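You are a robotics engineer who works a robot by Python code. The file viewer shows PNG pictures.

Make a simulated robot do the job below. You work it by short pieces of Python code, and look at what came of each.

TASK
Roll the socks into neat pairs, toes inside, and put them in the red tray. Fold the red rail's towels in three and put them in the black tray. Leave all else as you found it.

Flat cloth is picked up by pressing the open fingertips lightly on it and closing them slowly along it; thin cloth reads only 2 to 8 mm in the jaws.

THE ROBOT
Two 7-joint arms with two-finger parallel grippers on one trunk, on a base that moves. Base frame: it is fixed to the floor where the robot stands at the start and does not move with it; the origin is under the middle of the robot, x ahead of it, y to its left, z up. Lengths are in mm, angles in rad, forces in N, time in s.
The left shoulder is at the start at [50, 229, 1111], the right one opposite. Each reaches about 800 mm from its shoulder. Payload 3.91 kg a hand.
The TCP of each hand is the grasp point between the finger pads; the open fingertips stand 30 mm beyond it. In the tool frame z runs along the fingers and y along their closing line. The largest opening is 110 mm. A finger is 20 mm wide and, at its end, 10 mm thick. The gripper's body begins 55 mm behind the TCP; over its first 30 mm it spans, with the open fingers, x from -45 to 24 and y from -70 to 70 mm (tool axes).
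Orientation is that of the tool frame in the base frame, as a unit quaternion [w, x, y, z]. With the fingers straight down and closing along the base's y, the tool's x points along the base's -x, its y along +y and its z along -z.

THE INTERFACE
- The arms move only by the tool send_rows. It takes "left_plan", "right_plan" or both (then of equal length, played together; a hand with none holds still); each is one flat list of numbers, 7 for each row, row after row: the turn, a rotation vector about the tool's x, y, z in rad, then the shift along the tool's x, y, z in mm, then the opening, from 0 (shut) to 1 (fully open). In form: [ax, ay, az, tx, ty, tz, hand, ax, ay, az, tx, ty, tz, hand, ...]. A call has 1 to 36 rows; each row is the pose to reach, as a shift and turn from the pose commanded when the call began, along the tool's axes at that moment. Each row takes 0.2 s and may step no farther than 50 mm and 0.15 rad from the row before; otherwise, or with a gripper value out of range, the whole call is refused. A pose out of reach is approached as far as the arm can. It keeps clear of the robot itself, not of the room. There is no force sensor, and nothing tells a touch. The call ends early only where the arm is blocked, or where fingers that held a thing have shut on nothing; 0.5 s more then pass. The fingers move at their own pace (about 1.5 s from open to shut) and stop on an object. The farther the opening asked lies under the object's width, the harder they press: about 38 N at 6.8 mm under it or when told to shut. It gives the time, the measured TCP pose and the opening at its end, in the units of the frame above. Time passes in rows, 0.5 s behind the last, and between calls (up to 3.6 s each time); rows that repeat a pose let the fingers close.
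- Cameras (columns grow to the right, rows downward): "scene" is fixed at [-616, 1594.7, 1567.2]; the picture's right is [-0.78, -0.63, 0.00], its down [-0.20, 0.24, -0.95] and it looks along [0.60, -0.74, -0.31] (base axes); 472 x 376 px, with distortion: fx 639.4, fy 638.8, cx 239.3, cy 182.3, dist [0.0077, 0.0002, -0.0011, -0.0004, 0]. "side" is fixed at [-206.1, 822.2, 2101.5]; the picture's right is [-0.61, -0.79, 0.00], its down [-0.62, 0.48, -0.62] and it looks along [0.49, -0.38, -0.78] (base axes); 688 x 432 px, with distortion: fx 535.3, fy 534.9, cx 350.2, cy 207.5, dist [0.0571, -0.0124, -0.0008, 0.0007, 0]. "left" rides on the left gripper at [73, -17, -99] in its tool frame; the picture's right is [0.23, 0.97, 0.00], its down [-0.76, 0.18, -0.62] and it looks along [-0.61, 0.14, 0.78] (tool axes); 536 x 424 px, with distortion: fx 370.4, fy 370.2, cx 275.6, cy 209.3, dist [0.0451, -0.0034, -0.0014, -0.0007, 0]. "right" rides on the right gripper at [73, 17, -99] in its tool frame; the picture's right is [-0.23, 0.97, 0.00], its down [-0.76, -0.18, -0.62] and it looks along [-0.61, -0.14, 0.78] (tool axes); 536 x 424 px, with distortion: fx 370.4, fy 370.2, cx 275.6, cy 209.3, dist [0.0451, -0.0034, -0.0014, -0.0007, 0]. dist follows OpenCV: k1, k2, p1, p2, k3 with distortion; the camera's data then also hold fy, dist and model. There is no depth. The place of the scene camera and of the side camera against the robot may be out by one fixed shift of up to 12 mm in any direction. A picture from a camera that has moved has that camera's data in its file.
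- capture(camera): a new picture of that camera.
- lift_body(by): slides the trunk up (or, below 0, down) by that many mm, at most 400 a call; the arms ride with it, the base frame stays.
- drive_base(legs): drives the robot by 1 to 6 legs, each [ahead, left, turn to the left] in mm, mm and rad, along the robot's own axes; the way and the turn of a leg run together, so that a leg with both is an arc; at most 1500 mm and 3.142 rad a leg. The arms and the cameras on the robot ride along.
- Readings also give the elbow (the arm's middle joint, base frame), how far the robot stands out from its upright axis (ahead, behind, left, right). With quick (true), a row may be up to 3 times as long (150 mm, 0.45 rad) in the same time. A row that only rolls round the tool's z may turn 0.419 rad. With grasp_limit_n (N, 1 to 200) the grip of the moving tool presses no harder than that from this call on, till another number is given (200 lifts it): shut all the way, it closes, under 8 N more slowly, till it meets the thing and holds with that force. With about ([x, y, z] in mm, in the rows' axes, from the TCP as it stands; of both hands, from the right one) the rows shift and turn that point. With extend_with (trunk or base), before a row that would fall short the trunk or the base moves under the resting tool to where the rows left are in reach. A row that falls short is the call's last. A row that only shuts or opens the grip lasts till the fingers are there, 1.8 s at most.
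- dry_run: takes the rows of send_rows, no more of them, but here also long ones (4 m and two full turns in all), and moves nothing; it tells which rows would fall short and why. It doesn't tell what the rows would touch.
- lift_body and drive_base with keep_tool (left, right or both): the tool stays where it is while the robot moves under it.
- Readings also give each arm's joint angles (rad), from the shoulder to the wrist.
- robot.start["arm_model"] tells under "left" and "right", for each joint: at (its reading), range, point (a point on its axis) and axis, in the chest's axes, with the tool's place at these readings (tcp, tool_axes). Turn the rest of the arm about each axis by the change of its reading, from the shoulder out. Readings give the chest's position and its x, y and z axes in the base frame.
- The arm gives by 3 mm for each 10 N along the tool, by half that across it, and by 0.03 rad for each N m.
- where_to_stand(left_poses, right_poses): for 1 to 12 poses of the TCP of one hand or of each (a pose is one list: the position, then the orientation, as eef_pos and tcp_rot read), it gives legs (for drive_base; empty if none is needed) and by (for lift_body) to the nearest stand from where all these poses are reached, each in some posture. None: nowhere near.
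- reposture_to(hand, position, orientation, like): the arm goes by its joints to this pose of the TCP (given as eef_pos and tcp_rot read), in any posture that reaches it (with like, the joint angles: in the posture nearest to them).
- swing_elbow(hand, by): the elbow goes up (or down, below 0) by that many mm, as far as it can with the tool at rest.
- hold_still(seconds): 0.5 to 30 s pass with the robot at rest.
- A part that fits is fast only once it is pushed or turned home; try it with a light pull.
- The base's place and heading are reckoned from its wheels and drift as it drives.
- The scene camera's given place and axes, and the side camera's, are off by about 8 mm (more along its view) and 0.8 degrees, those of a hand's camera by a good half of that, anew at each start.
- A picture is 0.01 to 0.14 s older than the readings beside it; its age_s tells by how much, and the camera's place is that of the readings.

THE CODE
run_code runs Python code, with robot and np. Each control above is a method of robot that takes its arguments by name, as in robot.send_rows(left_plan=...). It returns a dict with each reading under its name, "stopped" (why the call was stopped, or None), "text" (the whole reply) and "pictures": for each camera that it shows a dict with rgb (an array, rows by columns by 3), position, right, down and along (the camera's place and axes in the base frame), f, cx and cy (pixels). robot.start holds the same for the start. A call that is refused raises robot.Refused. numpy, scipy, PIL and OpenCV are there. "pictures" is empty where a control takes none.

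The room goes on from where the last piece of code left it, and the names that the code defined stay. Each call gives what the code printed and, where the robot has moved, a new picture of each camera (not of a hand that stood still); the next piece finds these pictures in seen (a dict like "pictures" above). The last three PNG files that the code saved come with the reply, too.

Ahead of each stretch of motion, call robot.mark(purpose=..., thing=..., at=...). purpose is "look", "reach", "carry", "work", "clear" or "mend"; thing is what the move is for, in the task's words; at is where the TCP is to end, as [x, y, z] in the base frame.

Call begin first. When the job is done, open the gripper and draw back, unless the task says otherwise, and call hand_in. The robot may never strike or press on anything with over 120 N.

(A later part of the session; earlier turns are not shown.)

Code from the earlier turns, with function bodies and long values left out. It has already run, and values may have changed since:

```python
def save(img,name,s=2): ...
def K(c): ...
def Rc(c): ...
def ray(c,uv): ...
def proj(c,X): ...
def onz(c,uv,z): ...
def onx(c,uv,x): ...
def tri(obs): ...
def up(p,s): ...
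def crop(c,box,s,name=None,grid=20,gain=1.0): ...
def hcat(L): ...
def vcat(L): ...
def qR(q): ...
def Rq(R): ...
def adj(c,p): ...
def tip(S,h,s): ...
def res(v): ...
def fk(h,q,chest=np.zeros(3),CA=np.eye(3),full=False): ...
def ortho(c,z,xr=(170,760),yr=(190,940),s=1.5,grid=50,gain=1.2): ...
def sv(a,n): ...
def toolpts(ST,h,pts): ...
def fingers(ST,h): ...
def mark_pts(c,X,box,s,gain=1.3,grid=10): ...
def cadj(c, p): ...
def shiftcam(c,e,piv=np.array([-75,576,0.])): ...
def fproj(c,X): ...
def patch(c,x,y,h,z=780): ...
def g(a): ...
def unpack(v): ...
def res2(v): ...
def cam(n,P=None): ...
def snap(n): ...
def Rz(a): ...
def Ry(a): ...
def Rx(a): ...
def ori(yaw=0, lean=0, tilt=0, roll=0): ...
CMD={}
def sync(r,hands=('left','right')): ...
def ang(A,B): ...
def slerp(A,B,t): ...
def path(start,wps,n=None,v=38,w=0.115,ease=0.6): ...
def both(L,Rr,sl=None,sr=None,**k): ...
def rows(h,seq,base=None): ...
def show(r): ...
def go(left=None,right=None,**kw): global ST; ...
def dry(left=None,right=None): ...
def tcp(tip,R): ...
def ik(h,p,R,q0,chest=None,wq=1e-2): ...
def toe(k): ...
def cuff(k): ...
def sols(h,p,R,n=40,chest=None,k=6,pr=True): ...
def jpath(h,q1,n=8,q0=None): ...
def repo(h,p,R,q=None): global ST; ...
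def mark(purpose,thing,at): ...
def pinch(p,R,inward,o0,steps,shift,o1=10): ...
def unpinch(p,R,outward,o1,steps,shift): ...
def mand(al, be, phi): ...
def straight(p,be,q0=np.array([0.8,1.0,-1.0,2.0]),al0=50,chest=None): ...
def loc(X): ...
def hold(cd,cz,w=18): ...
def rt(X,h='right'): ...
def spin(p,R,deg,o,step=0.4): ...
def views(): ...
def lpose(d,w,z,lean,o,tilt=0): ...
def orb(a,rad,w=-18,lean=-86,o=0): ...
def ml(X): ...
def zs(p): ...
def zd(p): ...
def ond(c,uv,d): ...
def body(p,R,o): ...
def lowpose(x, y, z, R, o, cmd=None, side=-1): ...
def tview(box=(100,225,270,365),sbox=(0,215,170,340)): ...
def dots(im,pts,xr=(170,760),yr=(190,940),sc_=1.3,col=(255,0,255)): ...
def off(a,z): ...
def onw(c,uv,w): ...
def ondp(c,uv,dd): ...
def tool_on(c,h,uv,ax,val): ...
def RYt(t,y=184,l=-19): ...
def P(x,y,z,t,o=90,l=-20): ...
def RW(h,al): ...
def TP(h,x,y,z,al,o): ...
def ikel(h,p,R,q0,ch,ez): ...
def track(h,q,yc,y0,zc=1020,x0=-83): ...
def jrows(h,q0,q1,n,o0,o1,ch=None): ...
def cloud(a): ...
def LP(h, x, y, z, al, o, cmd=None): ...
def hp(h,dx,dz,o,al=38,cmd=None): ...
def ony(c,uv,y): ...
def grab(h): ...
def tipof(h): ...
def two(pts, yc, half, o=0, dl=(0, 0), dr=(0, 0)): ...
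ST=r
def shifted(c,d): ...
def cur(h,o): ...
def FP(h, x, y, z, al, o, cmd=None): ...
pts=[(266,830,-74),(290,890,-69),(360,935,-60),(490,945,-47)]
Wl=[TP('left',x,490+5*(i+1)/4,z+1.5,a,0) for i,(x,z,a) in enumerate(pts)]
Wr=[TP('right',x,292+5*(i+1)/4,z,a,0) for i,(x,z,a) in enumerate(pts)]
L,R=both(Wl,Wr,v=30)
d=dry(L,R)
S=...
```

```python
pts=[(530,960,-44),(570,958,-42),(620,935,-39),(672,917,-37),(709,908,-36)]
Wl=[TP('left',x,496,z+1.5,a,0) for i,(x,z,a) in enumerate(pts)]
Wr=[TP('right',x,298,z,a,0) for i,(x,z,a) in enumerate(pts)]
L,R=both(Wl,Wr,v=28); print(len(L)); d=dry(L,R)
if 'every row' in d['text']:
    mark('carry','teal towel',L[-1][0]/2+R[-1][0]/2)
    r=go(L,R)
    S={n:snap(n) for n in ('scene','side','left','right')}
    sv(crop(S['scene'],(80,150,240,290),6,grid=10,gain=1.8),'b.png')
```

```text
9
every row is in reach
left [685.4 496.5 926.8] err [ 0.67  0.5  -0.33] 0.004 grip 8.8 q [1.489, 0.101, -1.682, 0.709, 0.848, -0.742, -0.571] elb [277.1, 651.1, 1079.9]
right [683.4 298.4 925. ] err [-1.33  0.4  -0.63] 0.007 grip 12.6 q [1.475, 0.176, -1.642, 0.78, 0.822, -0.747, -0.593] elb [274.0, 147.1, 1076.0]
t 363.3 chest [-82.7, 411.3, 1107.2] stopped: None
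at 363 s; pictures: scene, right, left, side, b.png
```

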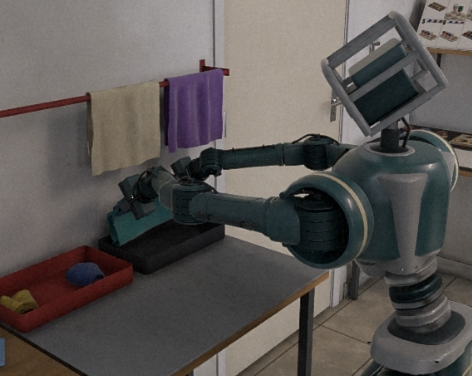

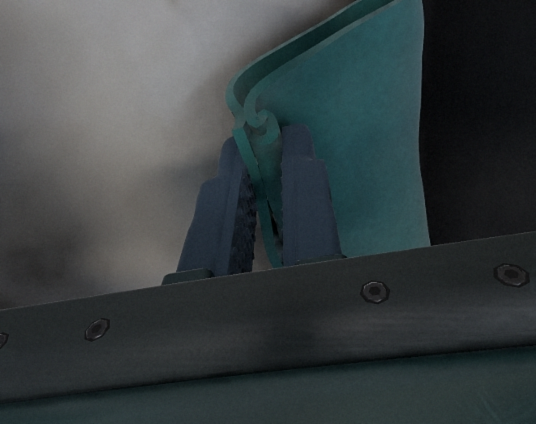

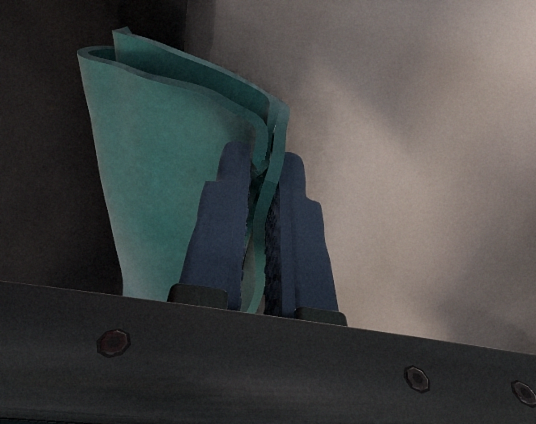

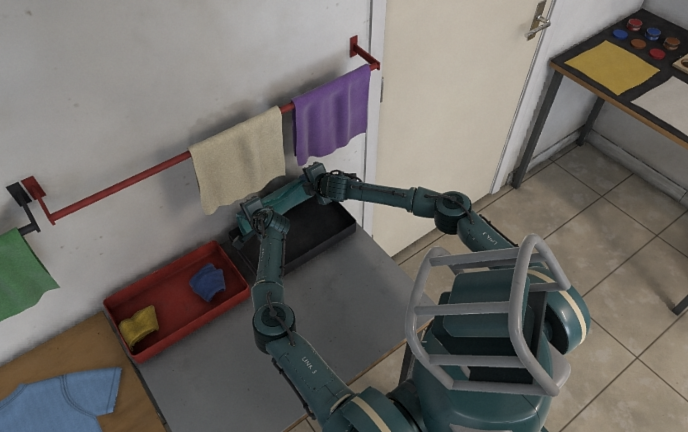

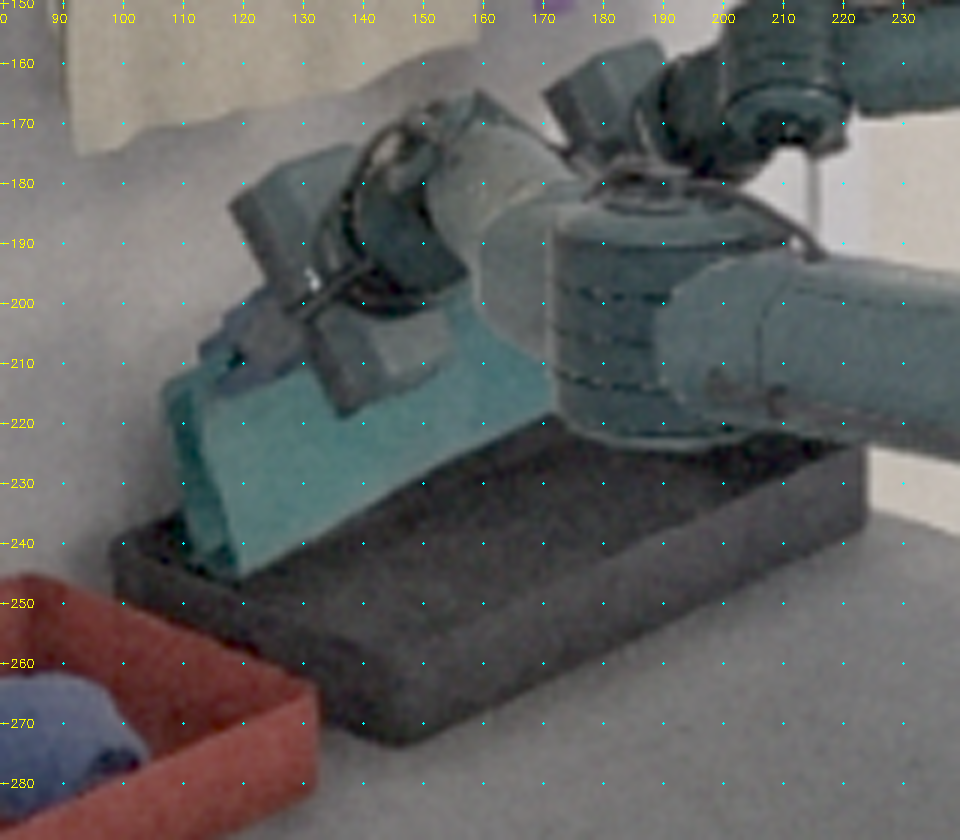

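```python
pts=[(700,892,-38),(672,864,-45),(640,832,-55),(612,809,-64),(595,799,-68)]
Wl=[TP('left',x,496,z+2.5,a,0) for i,(x,z,a) in enumerate(pts)]
Wr=[TP('right',x+2,298,z,a,0) for i,(x,z,a) in enumerate(pts)]
L,R=both(Wl,Wr,v=22); print(len(L))
mark('carry','teal towel',L[-1][0]/2+R[-1][0]/2)
r=go(L,R)
S={n:snap(n) for n in ('scene','side','left','right')}
sv(vcat([crop(S['left'],(150,60,536,300),2.5 if 0 else 3,grid=20,gain=1.9),crop(S['right'],(0,40,386,280),3,grid=20,gain=1.9)]),'c.png')
sv(hcat([ortho(S['left'],794,(520,760),(400,580),3,grid=20,gain=1.9),ortho(S['right'],792,(520,760),(210,390),3,grid=20,gain=1.9)]),'a.png')
```

```text
7
left [584.  496.4 830.5] err [0.24 0.4  1.18] 0.006 grip 8.4 q [1.386, 0.162, -1.588, 0.841, 1.192, -1.126, -0.796] elb [272.0, 670.1, 1054.9]
right [584.5 298.2 826.8] err [-1.26  0.2  -0.02] 0.004 grip 11.9 q [1.375, 0.222, -1.574, 0.874, 1.196, -1.119, -0.836] elb [267.1, 133.0, 1052.0]
t 365.5 chest [-83.2, 411.4, 1111.8] stopped: None
at 366 s; pictures: scene, right, left, side, c.png, a.png
```

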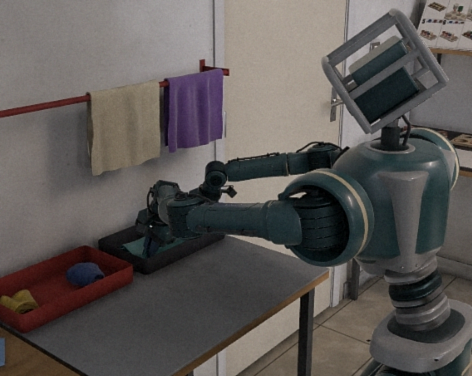

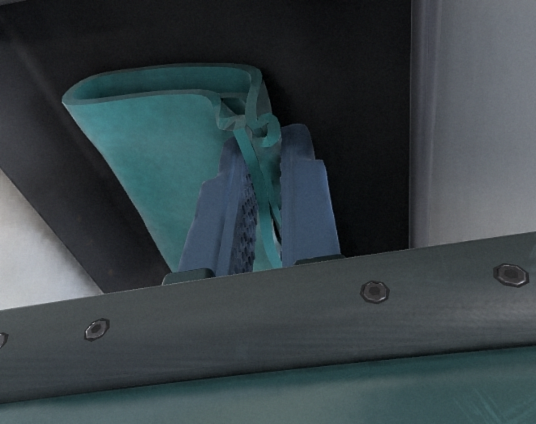

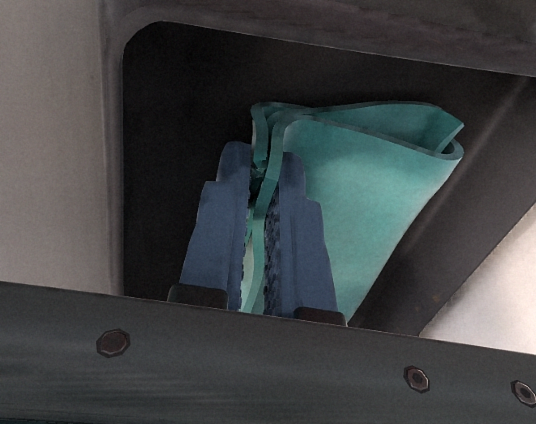

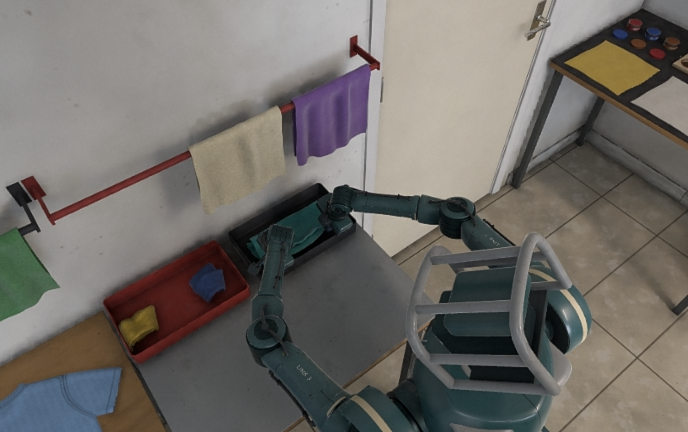

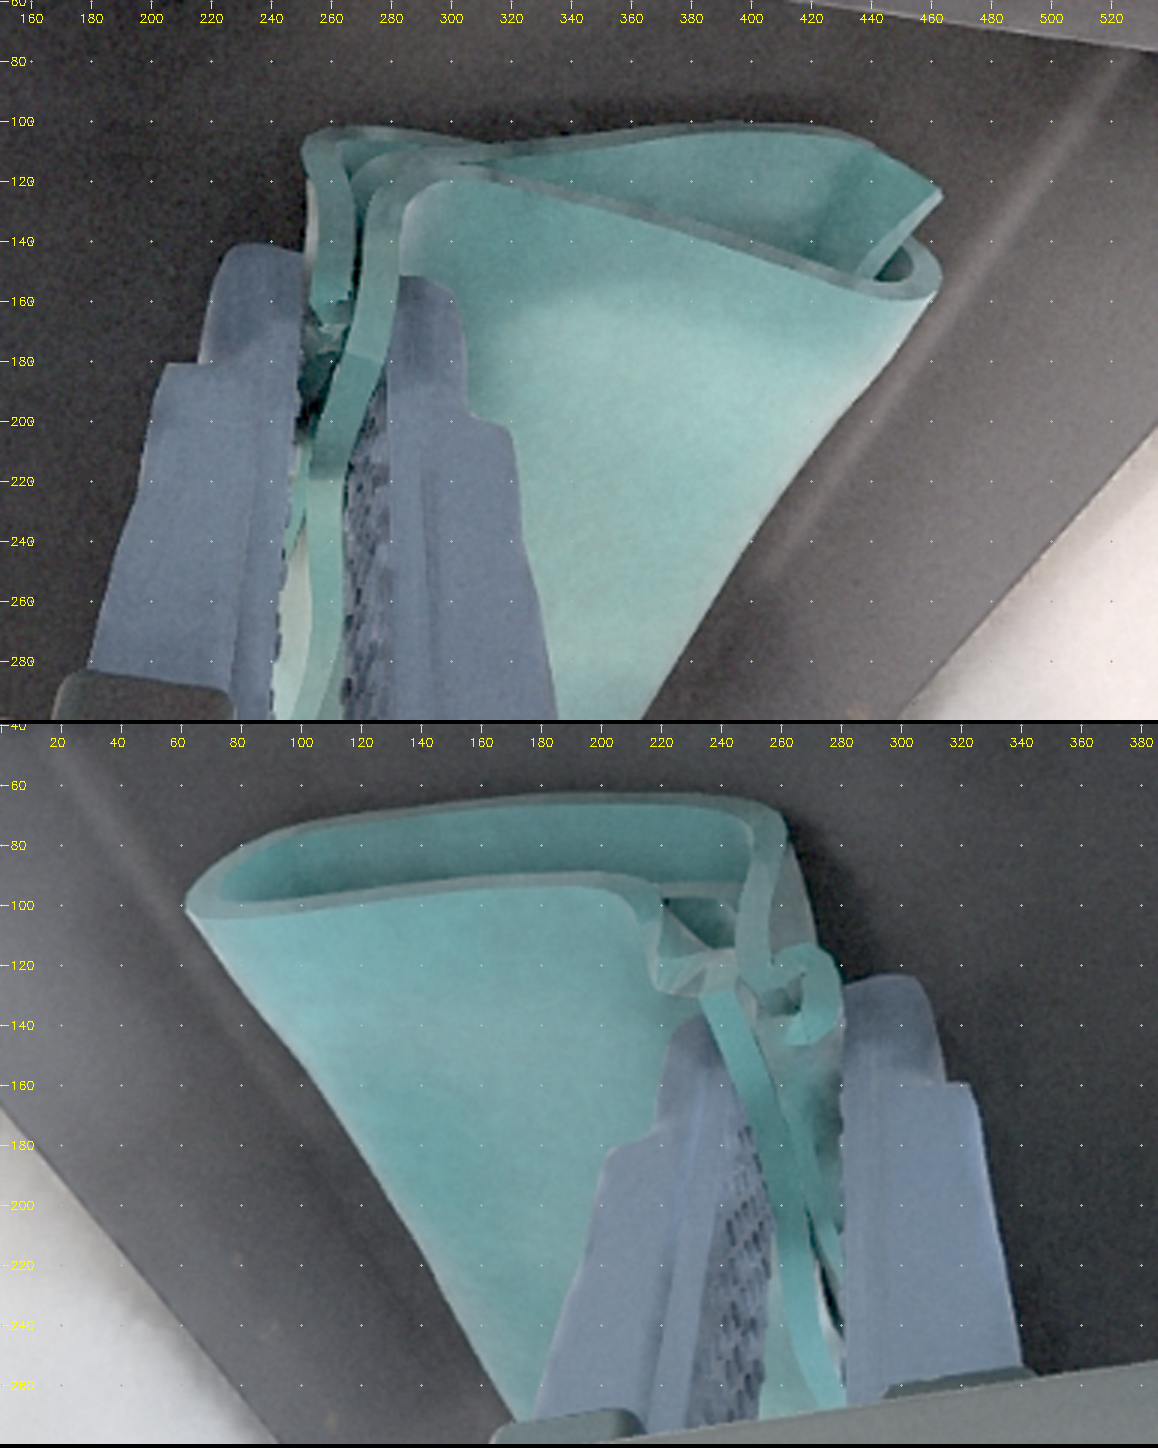

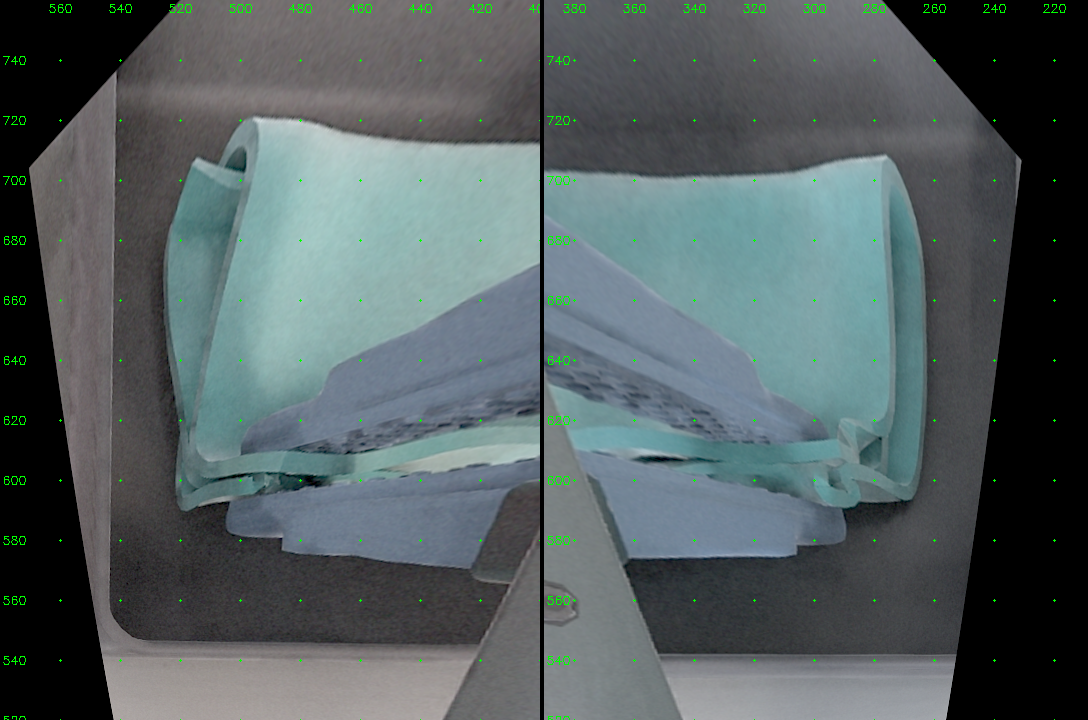

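```python
L0=[TP('left',597,496,804,-68,22),TP('left',598,496,808,-68,34)]
R0=[TP('right',599,298,801.5,-68,25),TP('right',600,298,805.5,-68,36)]
Wl=[TP('left',586,496,832,-66,42),TP('left',566,505,868,-58,45),TP('left',550,540,915,-35,45)]
Wr=[TP('right',588,298,830,-66,42),TP('right',568,308,866,-58,45),TP('right',552,345,915,-35,45)]
L,R=both(Wl,Wr,sl=L0[-1],sr=R0[-1],v=24); print(len(L))
mark('clear','teal towel',L[-1][0]/2+R[-1][0]/2)
r=go(L0+L,R0+R,grasp_limit_n=200)
S={n:snap(n) for n in ('scene','side','left','right')}
sv(hcat([crop(S['scene'],(90,190,240,290),5,grid=0,gain=1.8),crop(S['side'],(220,175,370,290),5,grid=0,gain=1.8)]),'b.png')
```

```text
7
left [525.9 540.8 932.2] err [ 0.47  0.8  -0.01] 0.003 grip 45.1 q [1.497, 0.62, -1.695, 1.758, 0.515, -1.141, -0.122] elb [231.0, 803.0, 1088.0]
right [526.6 345.7 931.6] err [-0.83  0.7  -0.61] 0.003 grip 45.5 q [1.503, 0.424, -1.702, 1.658, 0.52, -1.213, -0.065] elb [256.2, 72.0, 1087.9]
t 368.1 chest [-82.8, 411.3, 1110.0] stopped: None
at 368 s; pictures: scene, right, left, side, b.png
```

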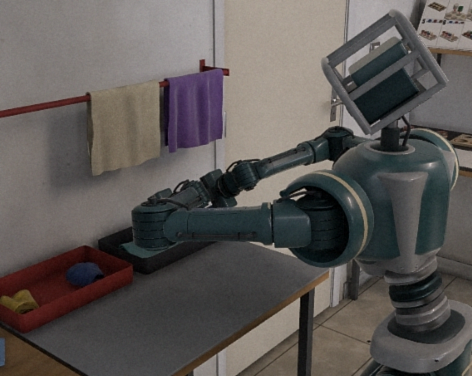

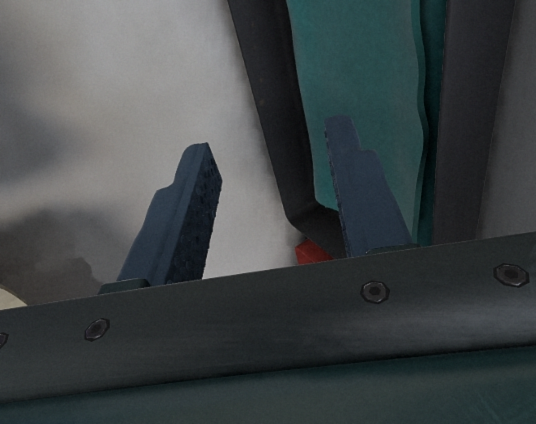

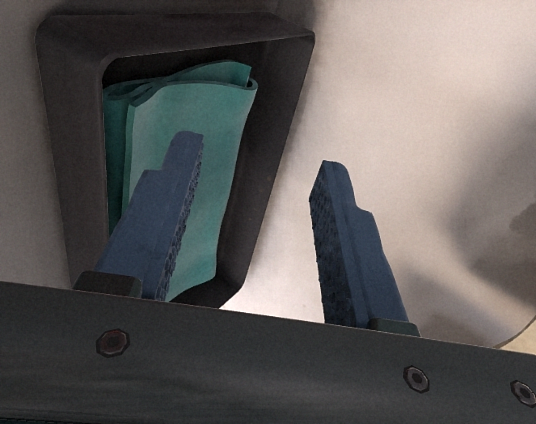

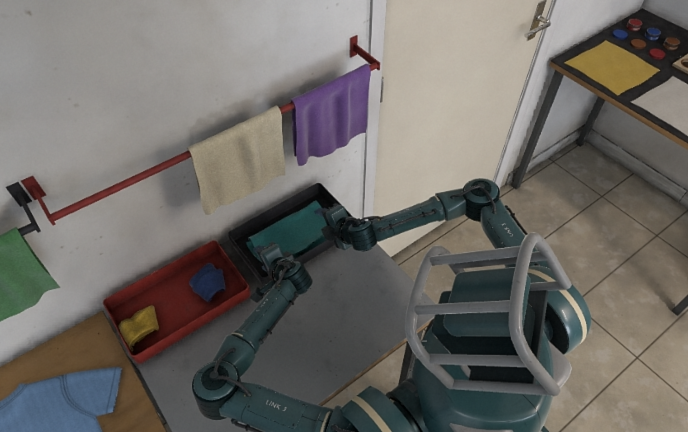

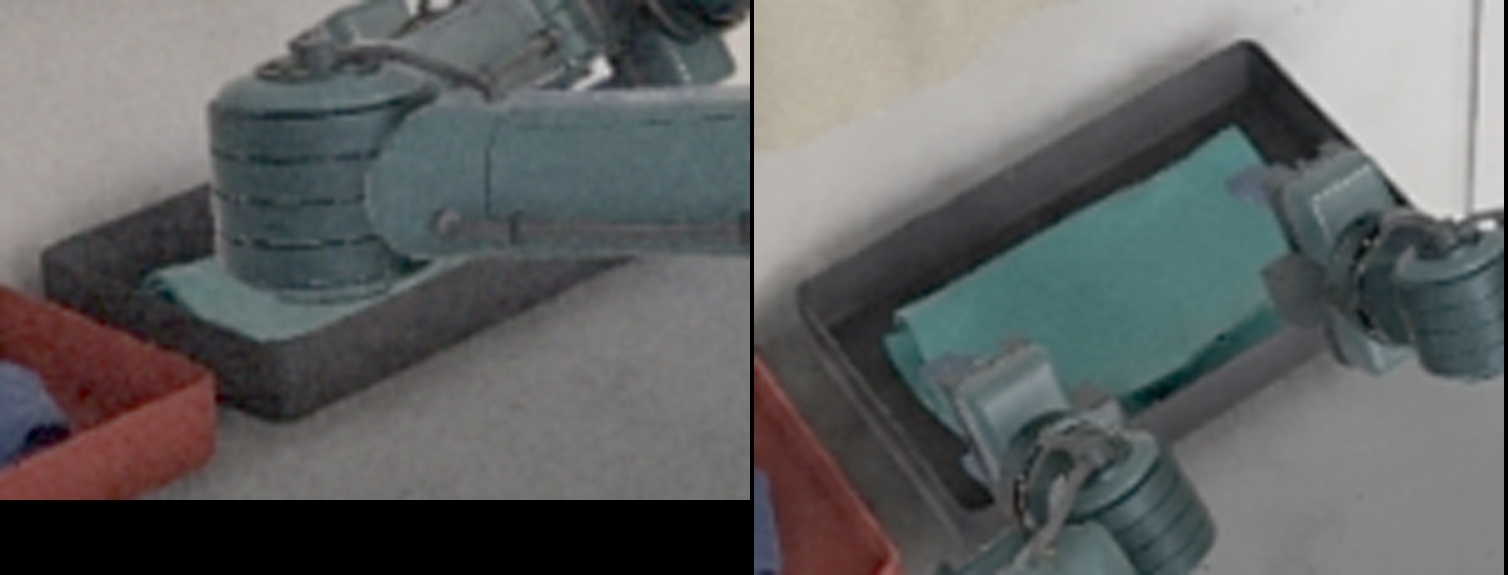

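```python
sv(crop(S['left'],(90,40,280,140),6,grid=10,gain=1.8),'a.png')
sv(hcat([crop(S['scene'],(110,228,160,265),12,grid=5,gain=1.8),crop(S['side'],(238,222,288,259),12,grid=5,gain=1.8)]),'b.png')
```

```text
at 368 s; pictures: a.png, b.png
```

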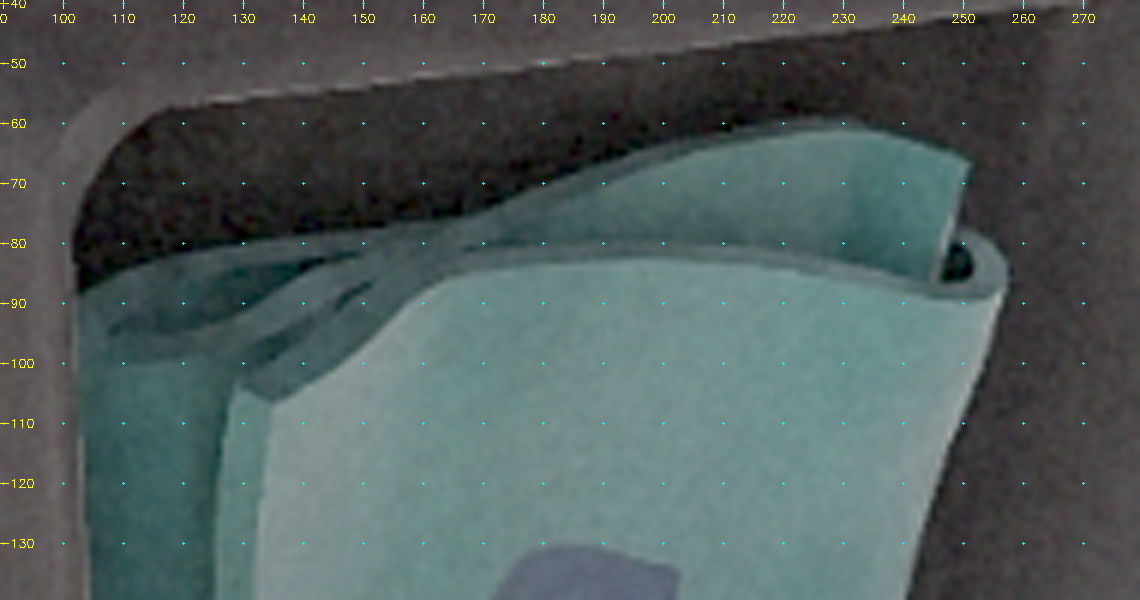

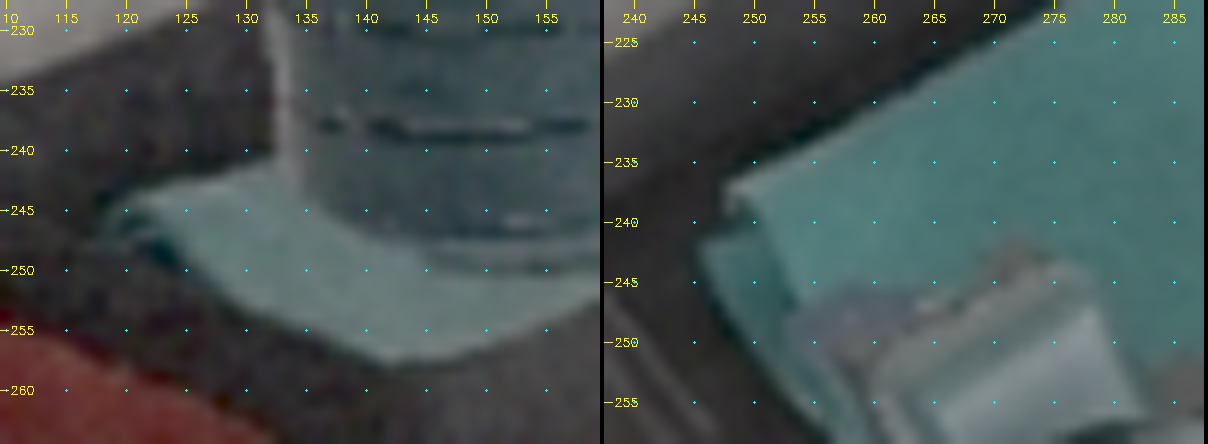

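```python
print('fold',tri([(S['left'],(256,86)),(S['side'],(248,237)),(S['scene'],(119,244.5))]))
print('A corner',tri([(S['left'],(251,67)),(S['side'],(245.5,241.5))]))
sv(hcat([ortho(S['side'],795,(520,760),(220,580),2,grid=20,gain=1.9),ortho(S['left'],795,(520,760),(220,580),2,grid=20,gain=1.9)]),'a.png')
```

```text
fold (array([698.68, 511.29, 804.01]), [array([-3.8, -8.3]), array([ 0.7, -0.8]), array([ 0.5, -1.4])])
A corner (array([679.13, 529.05, 815.02]), [array([ 1.4, -2.9]), array([ 0.8, -0.1])])
at 368 s; pictures: a.png
```

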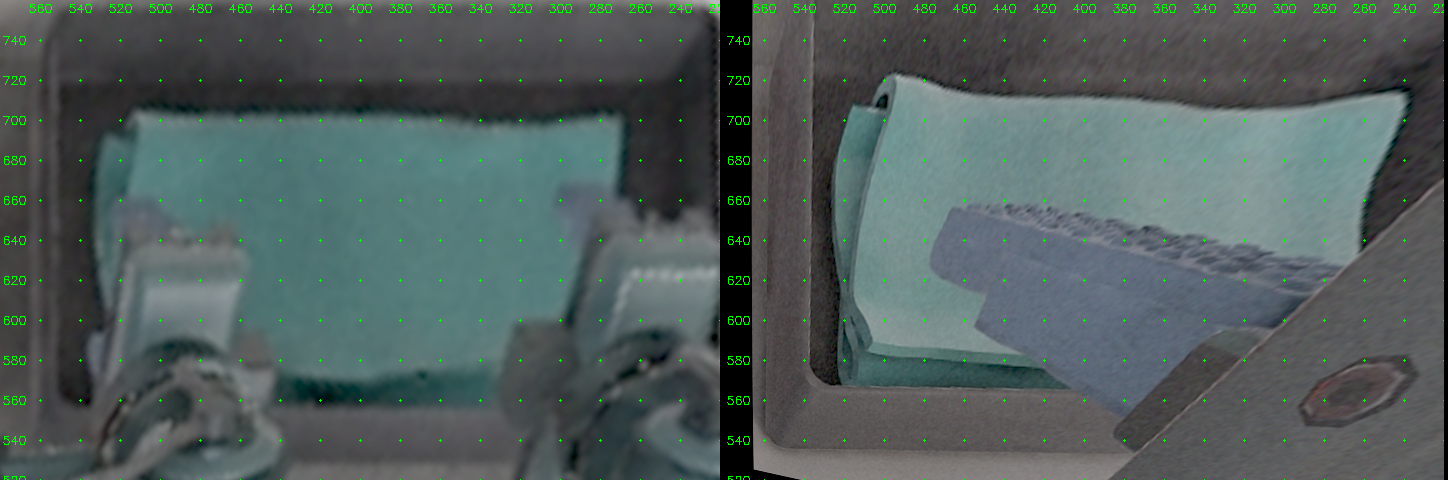

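```python
G={'left':(646,603,1048),'right':(653,414,1046)}
Wl=[TP('left',562,580,985,2,45)]
Wr=[TP('right',566,390,983,2,45)]
L,R=both(Wl,Wr,v=32,ease=0.2); print(len(L))
mark('reach','beige towel',L[-1][0]/2+R[-1][0]/2)
r=go(L,R)
```

```text
7
left [532.4 580.9 983.7] err [ 0.38  0.9  -0.25] 0.007 grip 45.1 q [1.349, 0.745, -1.724, 1.834, -0.394, -1.159, 0.281] elb [203.0, 835.1, 1055.1]
right [534.8 390.3 981.4] err [-1.22  0.3  -0.55] 0.005 grip 45.5 q [1.424, 0.283, -1.822, 1.606, -0.248, -1.379, 0.3] elb [266.2, 113.9, 1062.0]
t 369.9 chest [-82.9, 411.3, 1111.0] stopped: None
at 370 s; pictures: scene, right, left, side
```

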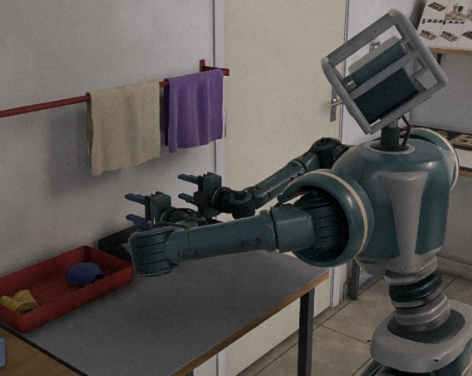

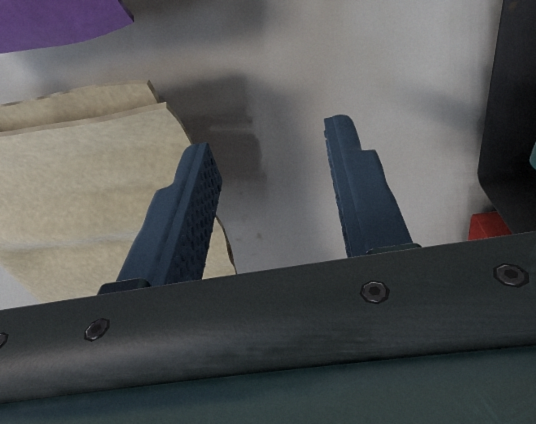

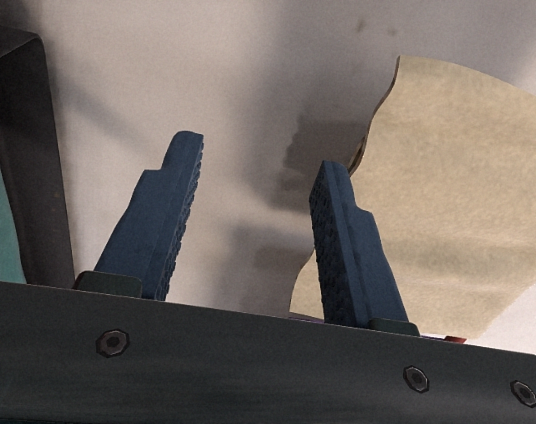

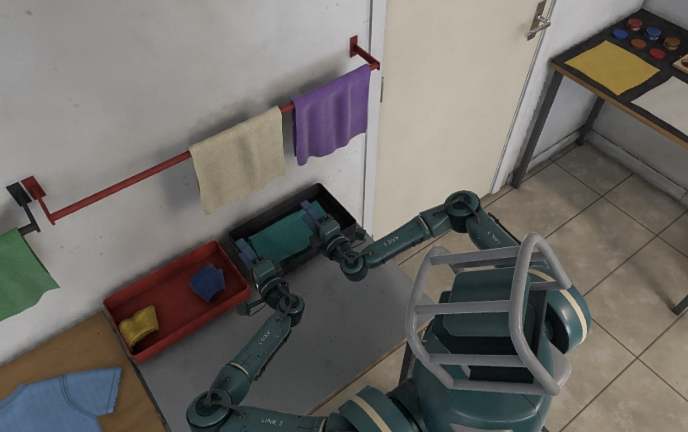

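```python
B1={n:snap(n) for n in ('scene','side','left','right')}
Wl=[hp('left',-45,-22,45,28),hp('left',-18,-16,45)]
Wr=[hp('right',-45,-22,45,28),hp('right',-18,-16,45)]
L,R=both(Wl,Wr,v=30,ease=0.4); print(len(L))
mark('reach','beige towel',L[-1][0]/2+R[-1][0]/2)
r=go(L,R)
B2={n:snap(n) for n in ('scene','side','left','right')}
sv(hcat([crop(B1['left'],(280,20,480,260),3,grid=20,gain=1.2),crop(B2['left'],(150,20,390,260),3,grid=20,gain=1.2)]),'a.png')
sv(hcat([crop(B1['right'],(60,50,260,290),3,grid=20,gain=1.2),crop(B2['right'],(150,20,390,260),3,grid=20,gain=1.2)]),'b.png')
```

```text
6
left [ 590.8  603.6 1031. ] err [ 0.29  0.6  -0.26] 0.003 grip 45.1 q [1.264, 0.55, -1.719, 1.272, -1.126, -1.265, 0.817] elb [229.0, 785.1, 1025.0]
right [ 596.3  415.1 1029. ] err [-1.21  1.1  -0.26] 0.005 grip 45.5 q [1.347, -0.03, -1.951, 0.871, -0.81, -1.398, 0.742] elb [267.1, 209.0, 1035.0]
t 371.6 chest [-83.0, 411.3, 1110.6] stopped: None
at 372 s; pictures: scene, right, left, side, a.png, b.png
```

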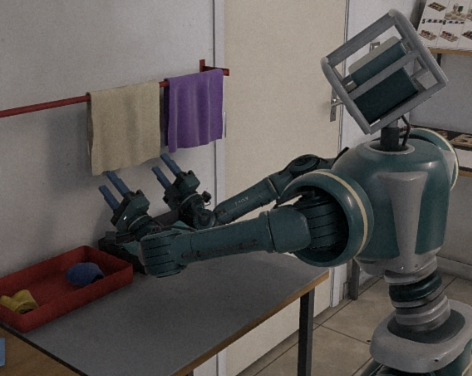

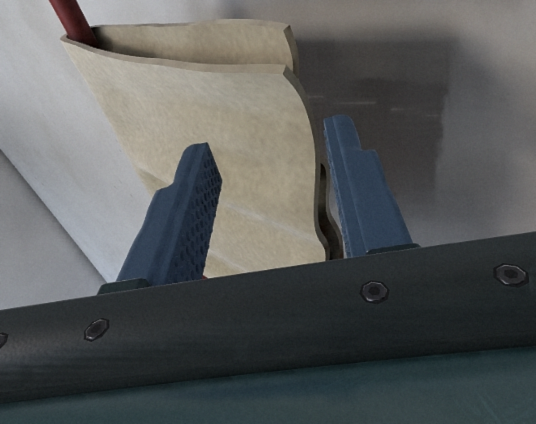

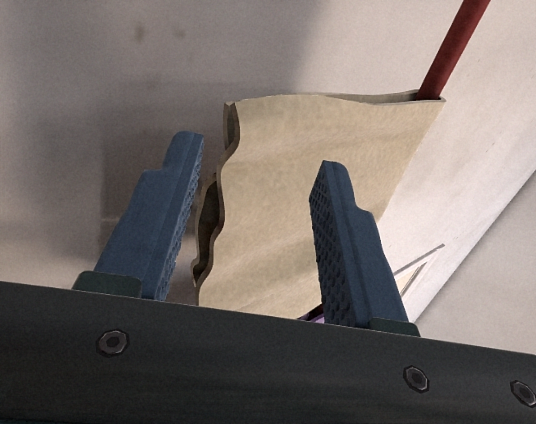

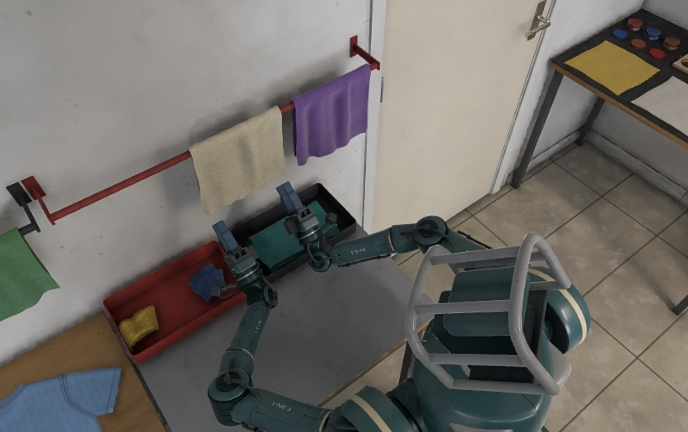

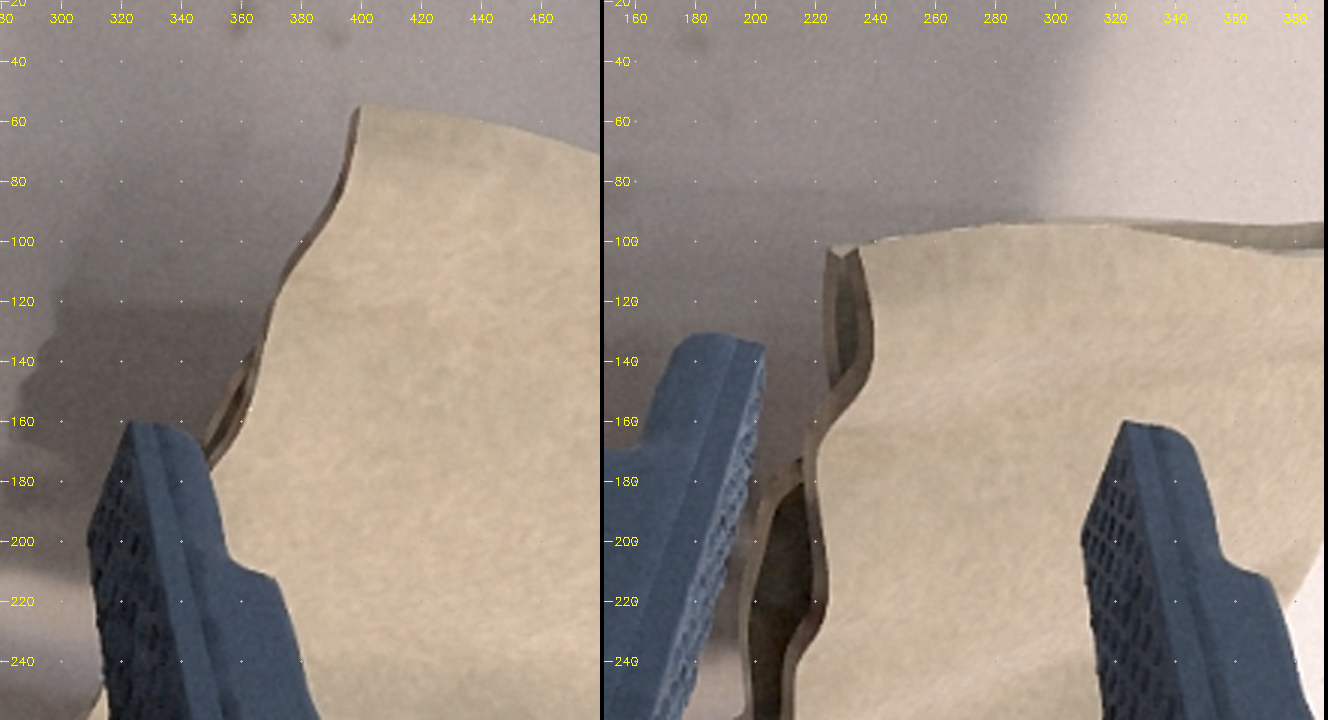

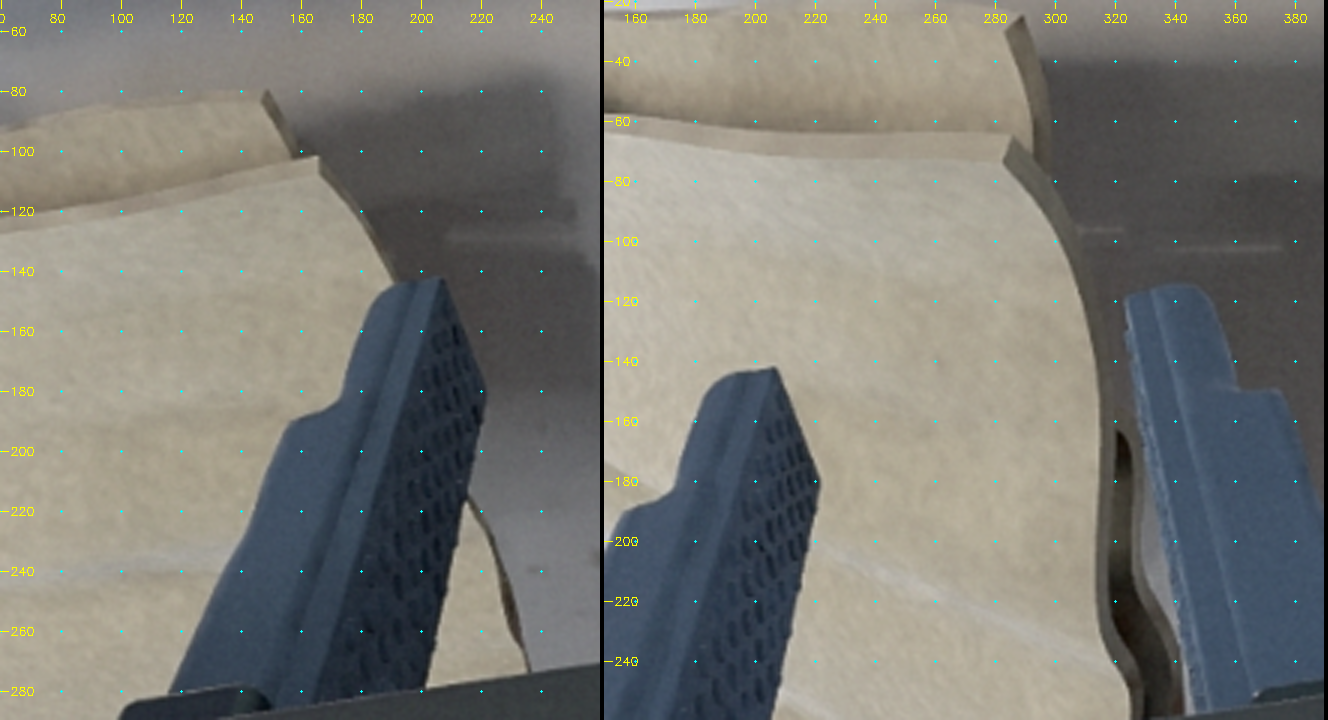

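```python
def curve3(cA,ptsA,cB,ptsB):
    # for each point of curve A, the best matching point on polyline B
    ptsB=np.array(ptsB,float); t=np.linspace(0,len(ptsB)-1,200)
    PB=np.c_[np.interp(t,np.arange(len(ptsB)),ptsB[:,0]),np.interp(t,np.arange(len(ptsB)),ptsB[:,1])]
    out=[]
    for a in ptsA:
        oa=np.array(cA['position']); da=ray(cA,a); da=da[1] if isinstance(da,tuple) else da
        best=None
        for b in PB:
            ob=np.array(cB['position']); db=ray(cB,b); db=db[1] if isinstance(db,tuple) else db
            s=np.linalg.lstsq(np.c_[da,-db],ob-oa,rcond=None)[0]; e=np.linalg.norm(oa+s[0]*da-ob-s[1]*db)
            if best is None or e<best[0]: best=(e,(oa+s[0]*da+ob+s[1]*db)/2,b)
        out.append(best); print(a,'->',best[1],'e %.1f'%best[0],best[2])
    return out
print('FL',tri([(B1['left'],(400,55)),(B2['left'],(234,102))]))
print('FR',tri([(B1['right'],(165.5,108)),(B2['right'],(282.5,73.5))]))
print('BR',tri([(B1['right'],(147,85)),(B2['right'],(283,31))]))
_=curve3(B2['left'],[(234,102),(238,120),(239.5,138),(233,152),(223,164),(220.5,180),(223,200),(224.5,220)],B1['left'],[(400,55),(398,72),(394,86),(384,99),(376,110),(371,124),(367,140),(363,158),(349,177)])
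_=curve3(B1['right'],[(165.5,108),(173,116),(181,128),(190,143)],B2['right'],[(282.5,73.5),(294,84),(304,100),(311,122),(314.5,150),(315,180),(314,210)])
for h in ('left','right'): print(h,CMD[h][0]+30*CMD[h][1][:,2])
```

```text
FL (array([ 648.91,  615.55, 1057.18]), [array([ 0.9, -0.5]), array([-0.8,  0.7])])
FR (array([ 641.91,  392.95, 1049.96]), [array([-0.1, -0.1]), array([0. , 0.2])])
BR (array([ 666.03,  384.67, 1065.91]), [array([-0.2, -0.5]), array([0. , 0.7])])
(234, 102) -> [ 648.91  615.55 1057.18] e 1.0 [400.  55.]
(238, 120) -> [ 641.17  611.54 1055.35] e 0.0 [398.71  65.93]
(239.5, 138) -> [ 638.86  604.   1056.14] e 0.0 [395.25  81.64]
(233, 152) -> [ 641.28  595.37 1055.93] e 0.0 [387.07  95.02]
(223, 164) -> [ 647.48  584.82 1056.25] e 0.1 [377.45 108.01]
(220.5, 180) -> [ 647.47  575.26 1056.4 ] e 0.1 [371.48 122.66]
(223, 200) -> [ 641.94  566.69 1055.79] e 0.0 [367.2 139.2]
(224.5, 220) -> [ 639.1   555.1  1056.95] e 0.0 [363.02 157.91]
(165.5, 108) -> [ 642.24  393.15 1050.11] e 0.0 [282.85  73.82]
(173, 116) -> [ 649.33  401.59 1050.81] e 0.1 [295.46  86.33]
(181, 128) -> [ 654.18  412.51 1051.09] e 0.0 [305.62 105.09]
(190, 143) -> [ 652.81  423.42 1048.84] e 0.2 [311.79 128.33]
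left [ 614.15  603.   1049.73]
right [ 621.15  414.   1047.73]
at 372 s; pictures: none, as the robot has not moved
```

```python
G={'left':(641.5,596,1056),'right':(654.5,413,1050.5)}
L=[hp('left',-2,-12,45),hp('left',11,-1,45),hp('left',17,8,45)]
R=[hp('right',-2,-11,45),hp('right',11,-1,45),hp('right',17,8,45)]
mark('reach','beige towel',L[-1][0]/2+R[-1][0]/2)
r=go(L,R)
B3={n:snap(n) for n in ('scene','side','left','right')}
sv(hcat([crop(B3['left'],(130,60,370,300),3,grid=20,gain=1.2),crop(B3['right'],(170,40,410,280),3,grid=20,gain=1.2)]),'a.png')
```

```text
left [ 621.4  596.3 1063. ] err [ 0.39  0.3  -0.26] 0.001 grip 45.1 q [1.316, 0.487, -1.682, 1.162, -1.1, -1.173, 0.827] elb [242.0, 766.9, 1037.0]
right [ 633.2  413.1 1057.4] err [-0.81  0.1  -0.36] 0.005 grip 42.3 q [1.372, -0.108, -1.925, 0.646, -0.808, -1.248, 0.822] elb [265.1, 234.1, 1043.0]
t 372.8 chest [-82.9, 411.3, 1110.6] stopped: None
at 373 s; pictures: scene, right, left, side, a.png
```

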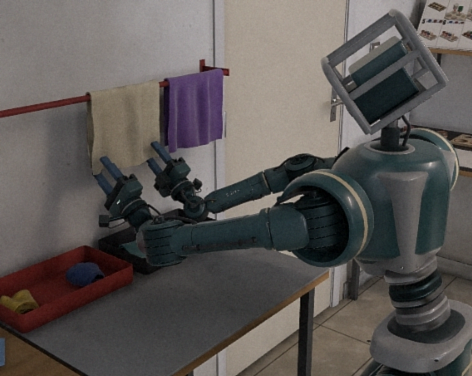

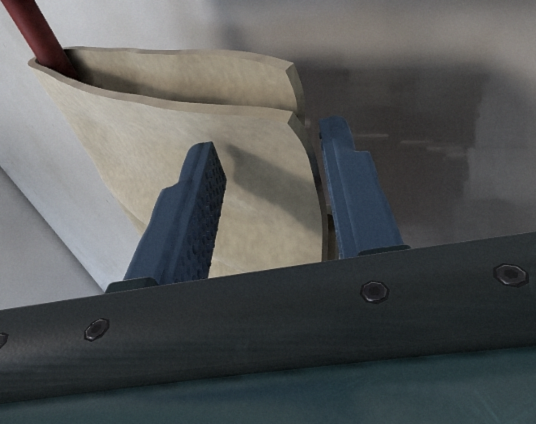

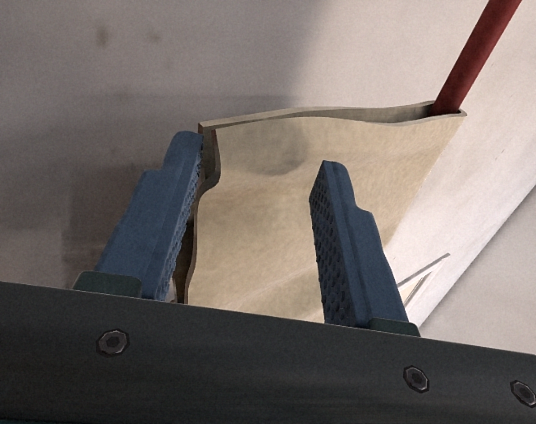

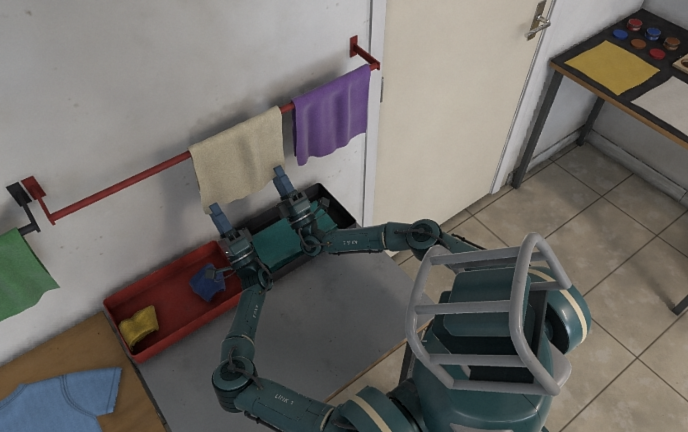

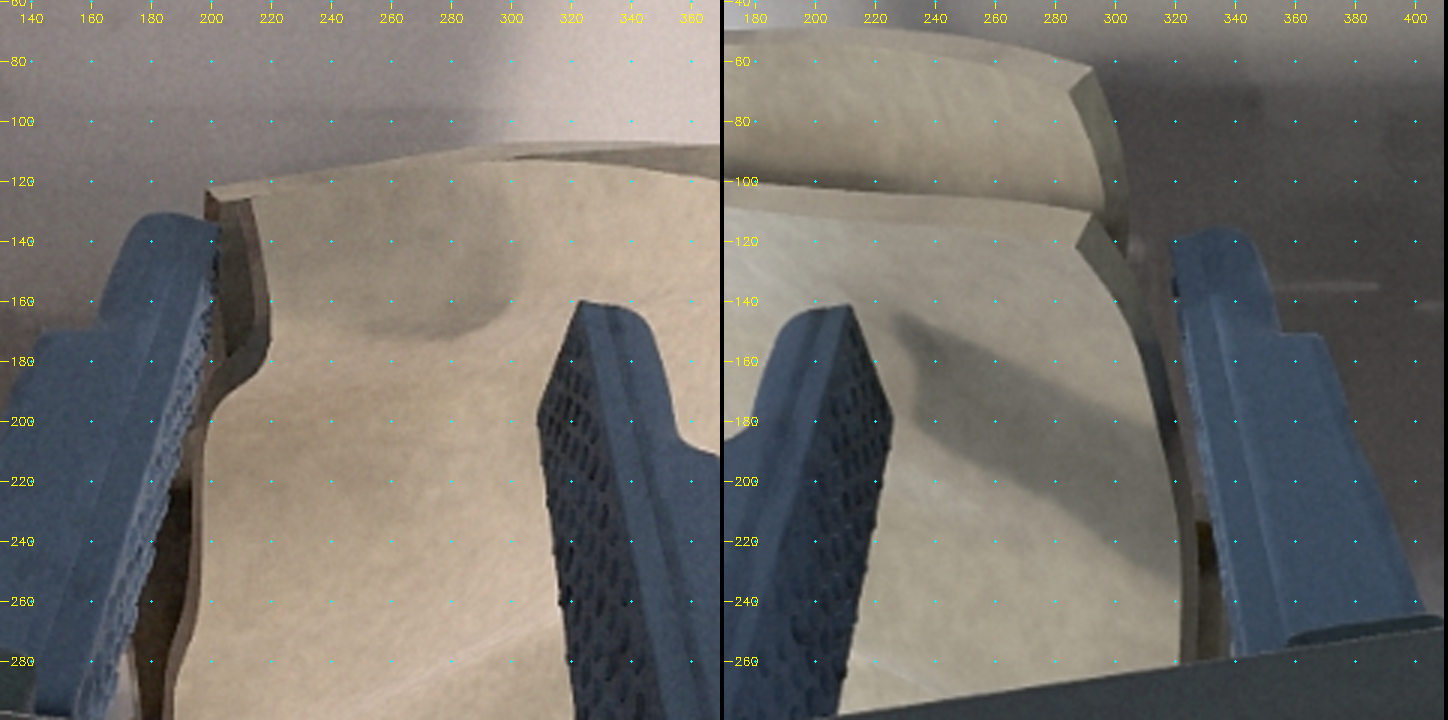

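```python
print('FL',tri([(B1['left'],(400,55)),(B2['left'],(234,102)),(B3['left'],(213,126))]))
print('FR',tri([(B1['right'],(165.5,108)),(B2['right'],(282.5,73.5)),(B3['right'],(287,122))]))
def padxy(h,X,r=None):
    r=r or ST; p=np.array(r[h+'_eef_pos']); R=qR(r[h+'_tcp_rot']); t=R.T@(np.array(X)-p); sg=1 if h=='left' else -1
    return 'across %.1f depth %.1f gap over lower pad %.1f'%(t[0],30-t[2],sg*t[1]+r[h+'_grip_width']/2)
o=curve3(B3['left'],[(213,126),(217,145),(220,168),(215,183),(204,191),(199,200),(197,225)],B1['left'],[(400,55),(398,72),(394,86),(384,99),(376,110),(371,124),(367,140),(363,158),(349,177)])
for b in o: print(padxy('left',b[1]))
o=curve3(B1['right'],[(165.5,108),(173,116),(181,128),(190,143)],B3['right'],[(287,122),(297,136),(305,150),(311,175),(317,200),(322,235),(322,270)])
for b in o: print(padxy('right',b[1]))
print('BL',tri([(B2['left'],(223,102)),(B3['left'],(198,123))]),'BR',tri([(B1['right'],(147,85)),(B2['right'],(283,31)),(B3['right'],(285,70))]))
```

```text
FL (array([ 650.12,  615.54, 1058.66]), [array([ 2.7, -0.6]), array([ 0.5, -0.7]), array([-4.4,  2.6])])
FR (array([ 646.09,  393.77, 1052.62]), [array([-1.7, -0.9]), array([ 1.5, -2.2]), array([0.5, 5.2])])
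(213, 126) -> [ 650.15  615.7  1058.77] e 3.1 [400.  55.]
(217, 145) -> [ 635.71  618.36 1051.95] e 1.5 [400.  55.]
(220, 168) -> [ 626.48  617.24 1048.29] e 0.0 [399.28  61.15]
(215, 183) -> [ 638.57  601.63 1056.32] e 0.1 [393.9   86.13]
(204, 191) -> [ 646.09  592.48 1057.56] e 0.1 [385.46  97.11]
(199, 200) -> [ 647.82  587.09 1057.05] e 0.0 [380.02 104.47]
(197, 225) -> [ 642.61  579.78 1054.2 ] e 0.0 [372.88 118.72]
across 19.4 depth 9.9 gap over lower pad 1.5
across 22.0 depth 25.5 gap over lower pad 5.0
across 20.9 depth 35.0 gap over lower pad 7.8
across 5.3 depth 20.6 gap over lower pad 6.7
across -3.9 depth 13.9 gap over lower pad 3.1
across -9.2 depth 12.9 gap over lower pad 1.6
across -16.6 depth 18.7 gap over lower pad 2.6
(165.5, 108) -> [ 647.86  395.17 1052.62] e 0.1 [291.52 128.33]
(173, 116) -> [ 649.03  401.52 1050.67] e 0.0 [301.78 144.37]
(181, 128) -> [ 647.88  409.77 1048.41] e 0.0 [309.28 167.84]
(190, 143) -> [ 645.55  419.96 1045.81] e 0.1 [316.16 196.48]
across 17.9 depth 21.3 gap over lower pad 8.4
across 11.6 depth 21.6 gap over lower pad 6.1
across 3.4 depth 23.9 gap over lower pad 5.1
across -6.8 depth 27.4 gap over lower pad 4.4
BL (array([ 675.42,  602.55, 1070.51]), [array([-0.5, -0.6]), array([0.6, 0.8])]) BR (array([ 666.16,  384.46, 1066.14]), [array([-0.6, -0.8]), array([-0.3,  0.2]), array([0.9, 1.4])])
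at 373 s; pictures: none, as the robot has not moved
```

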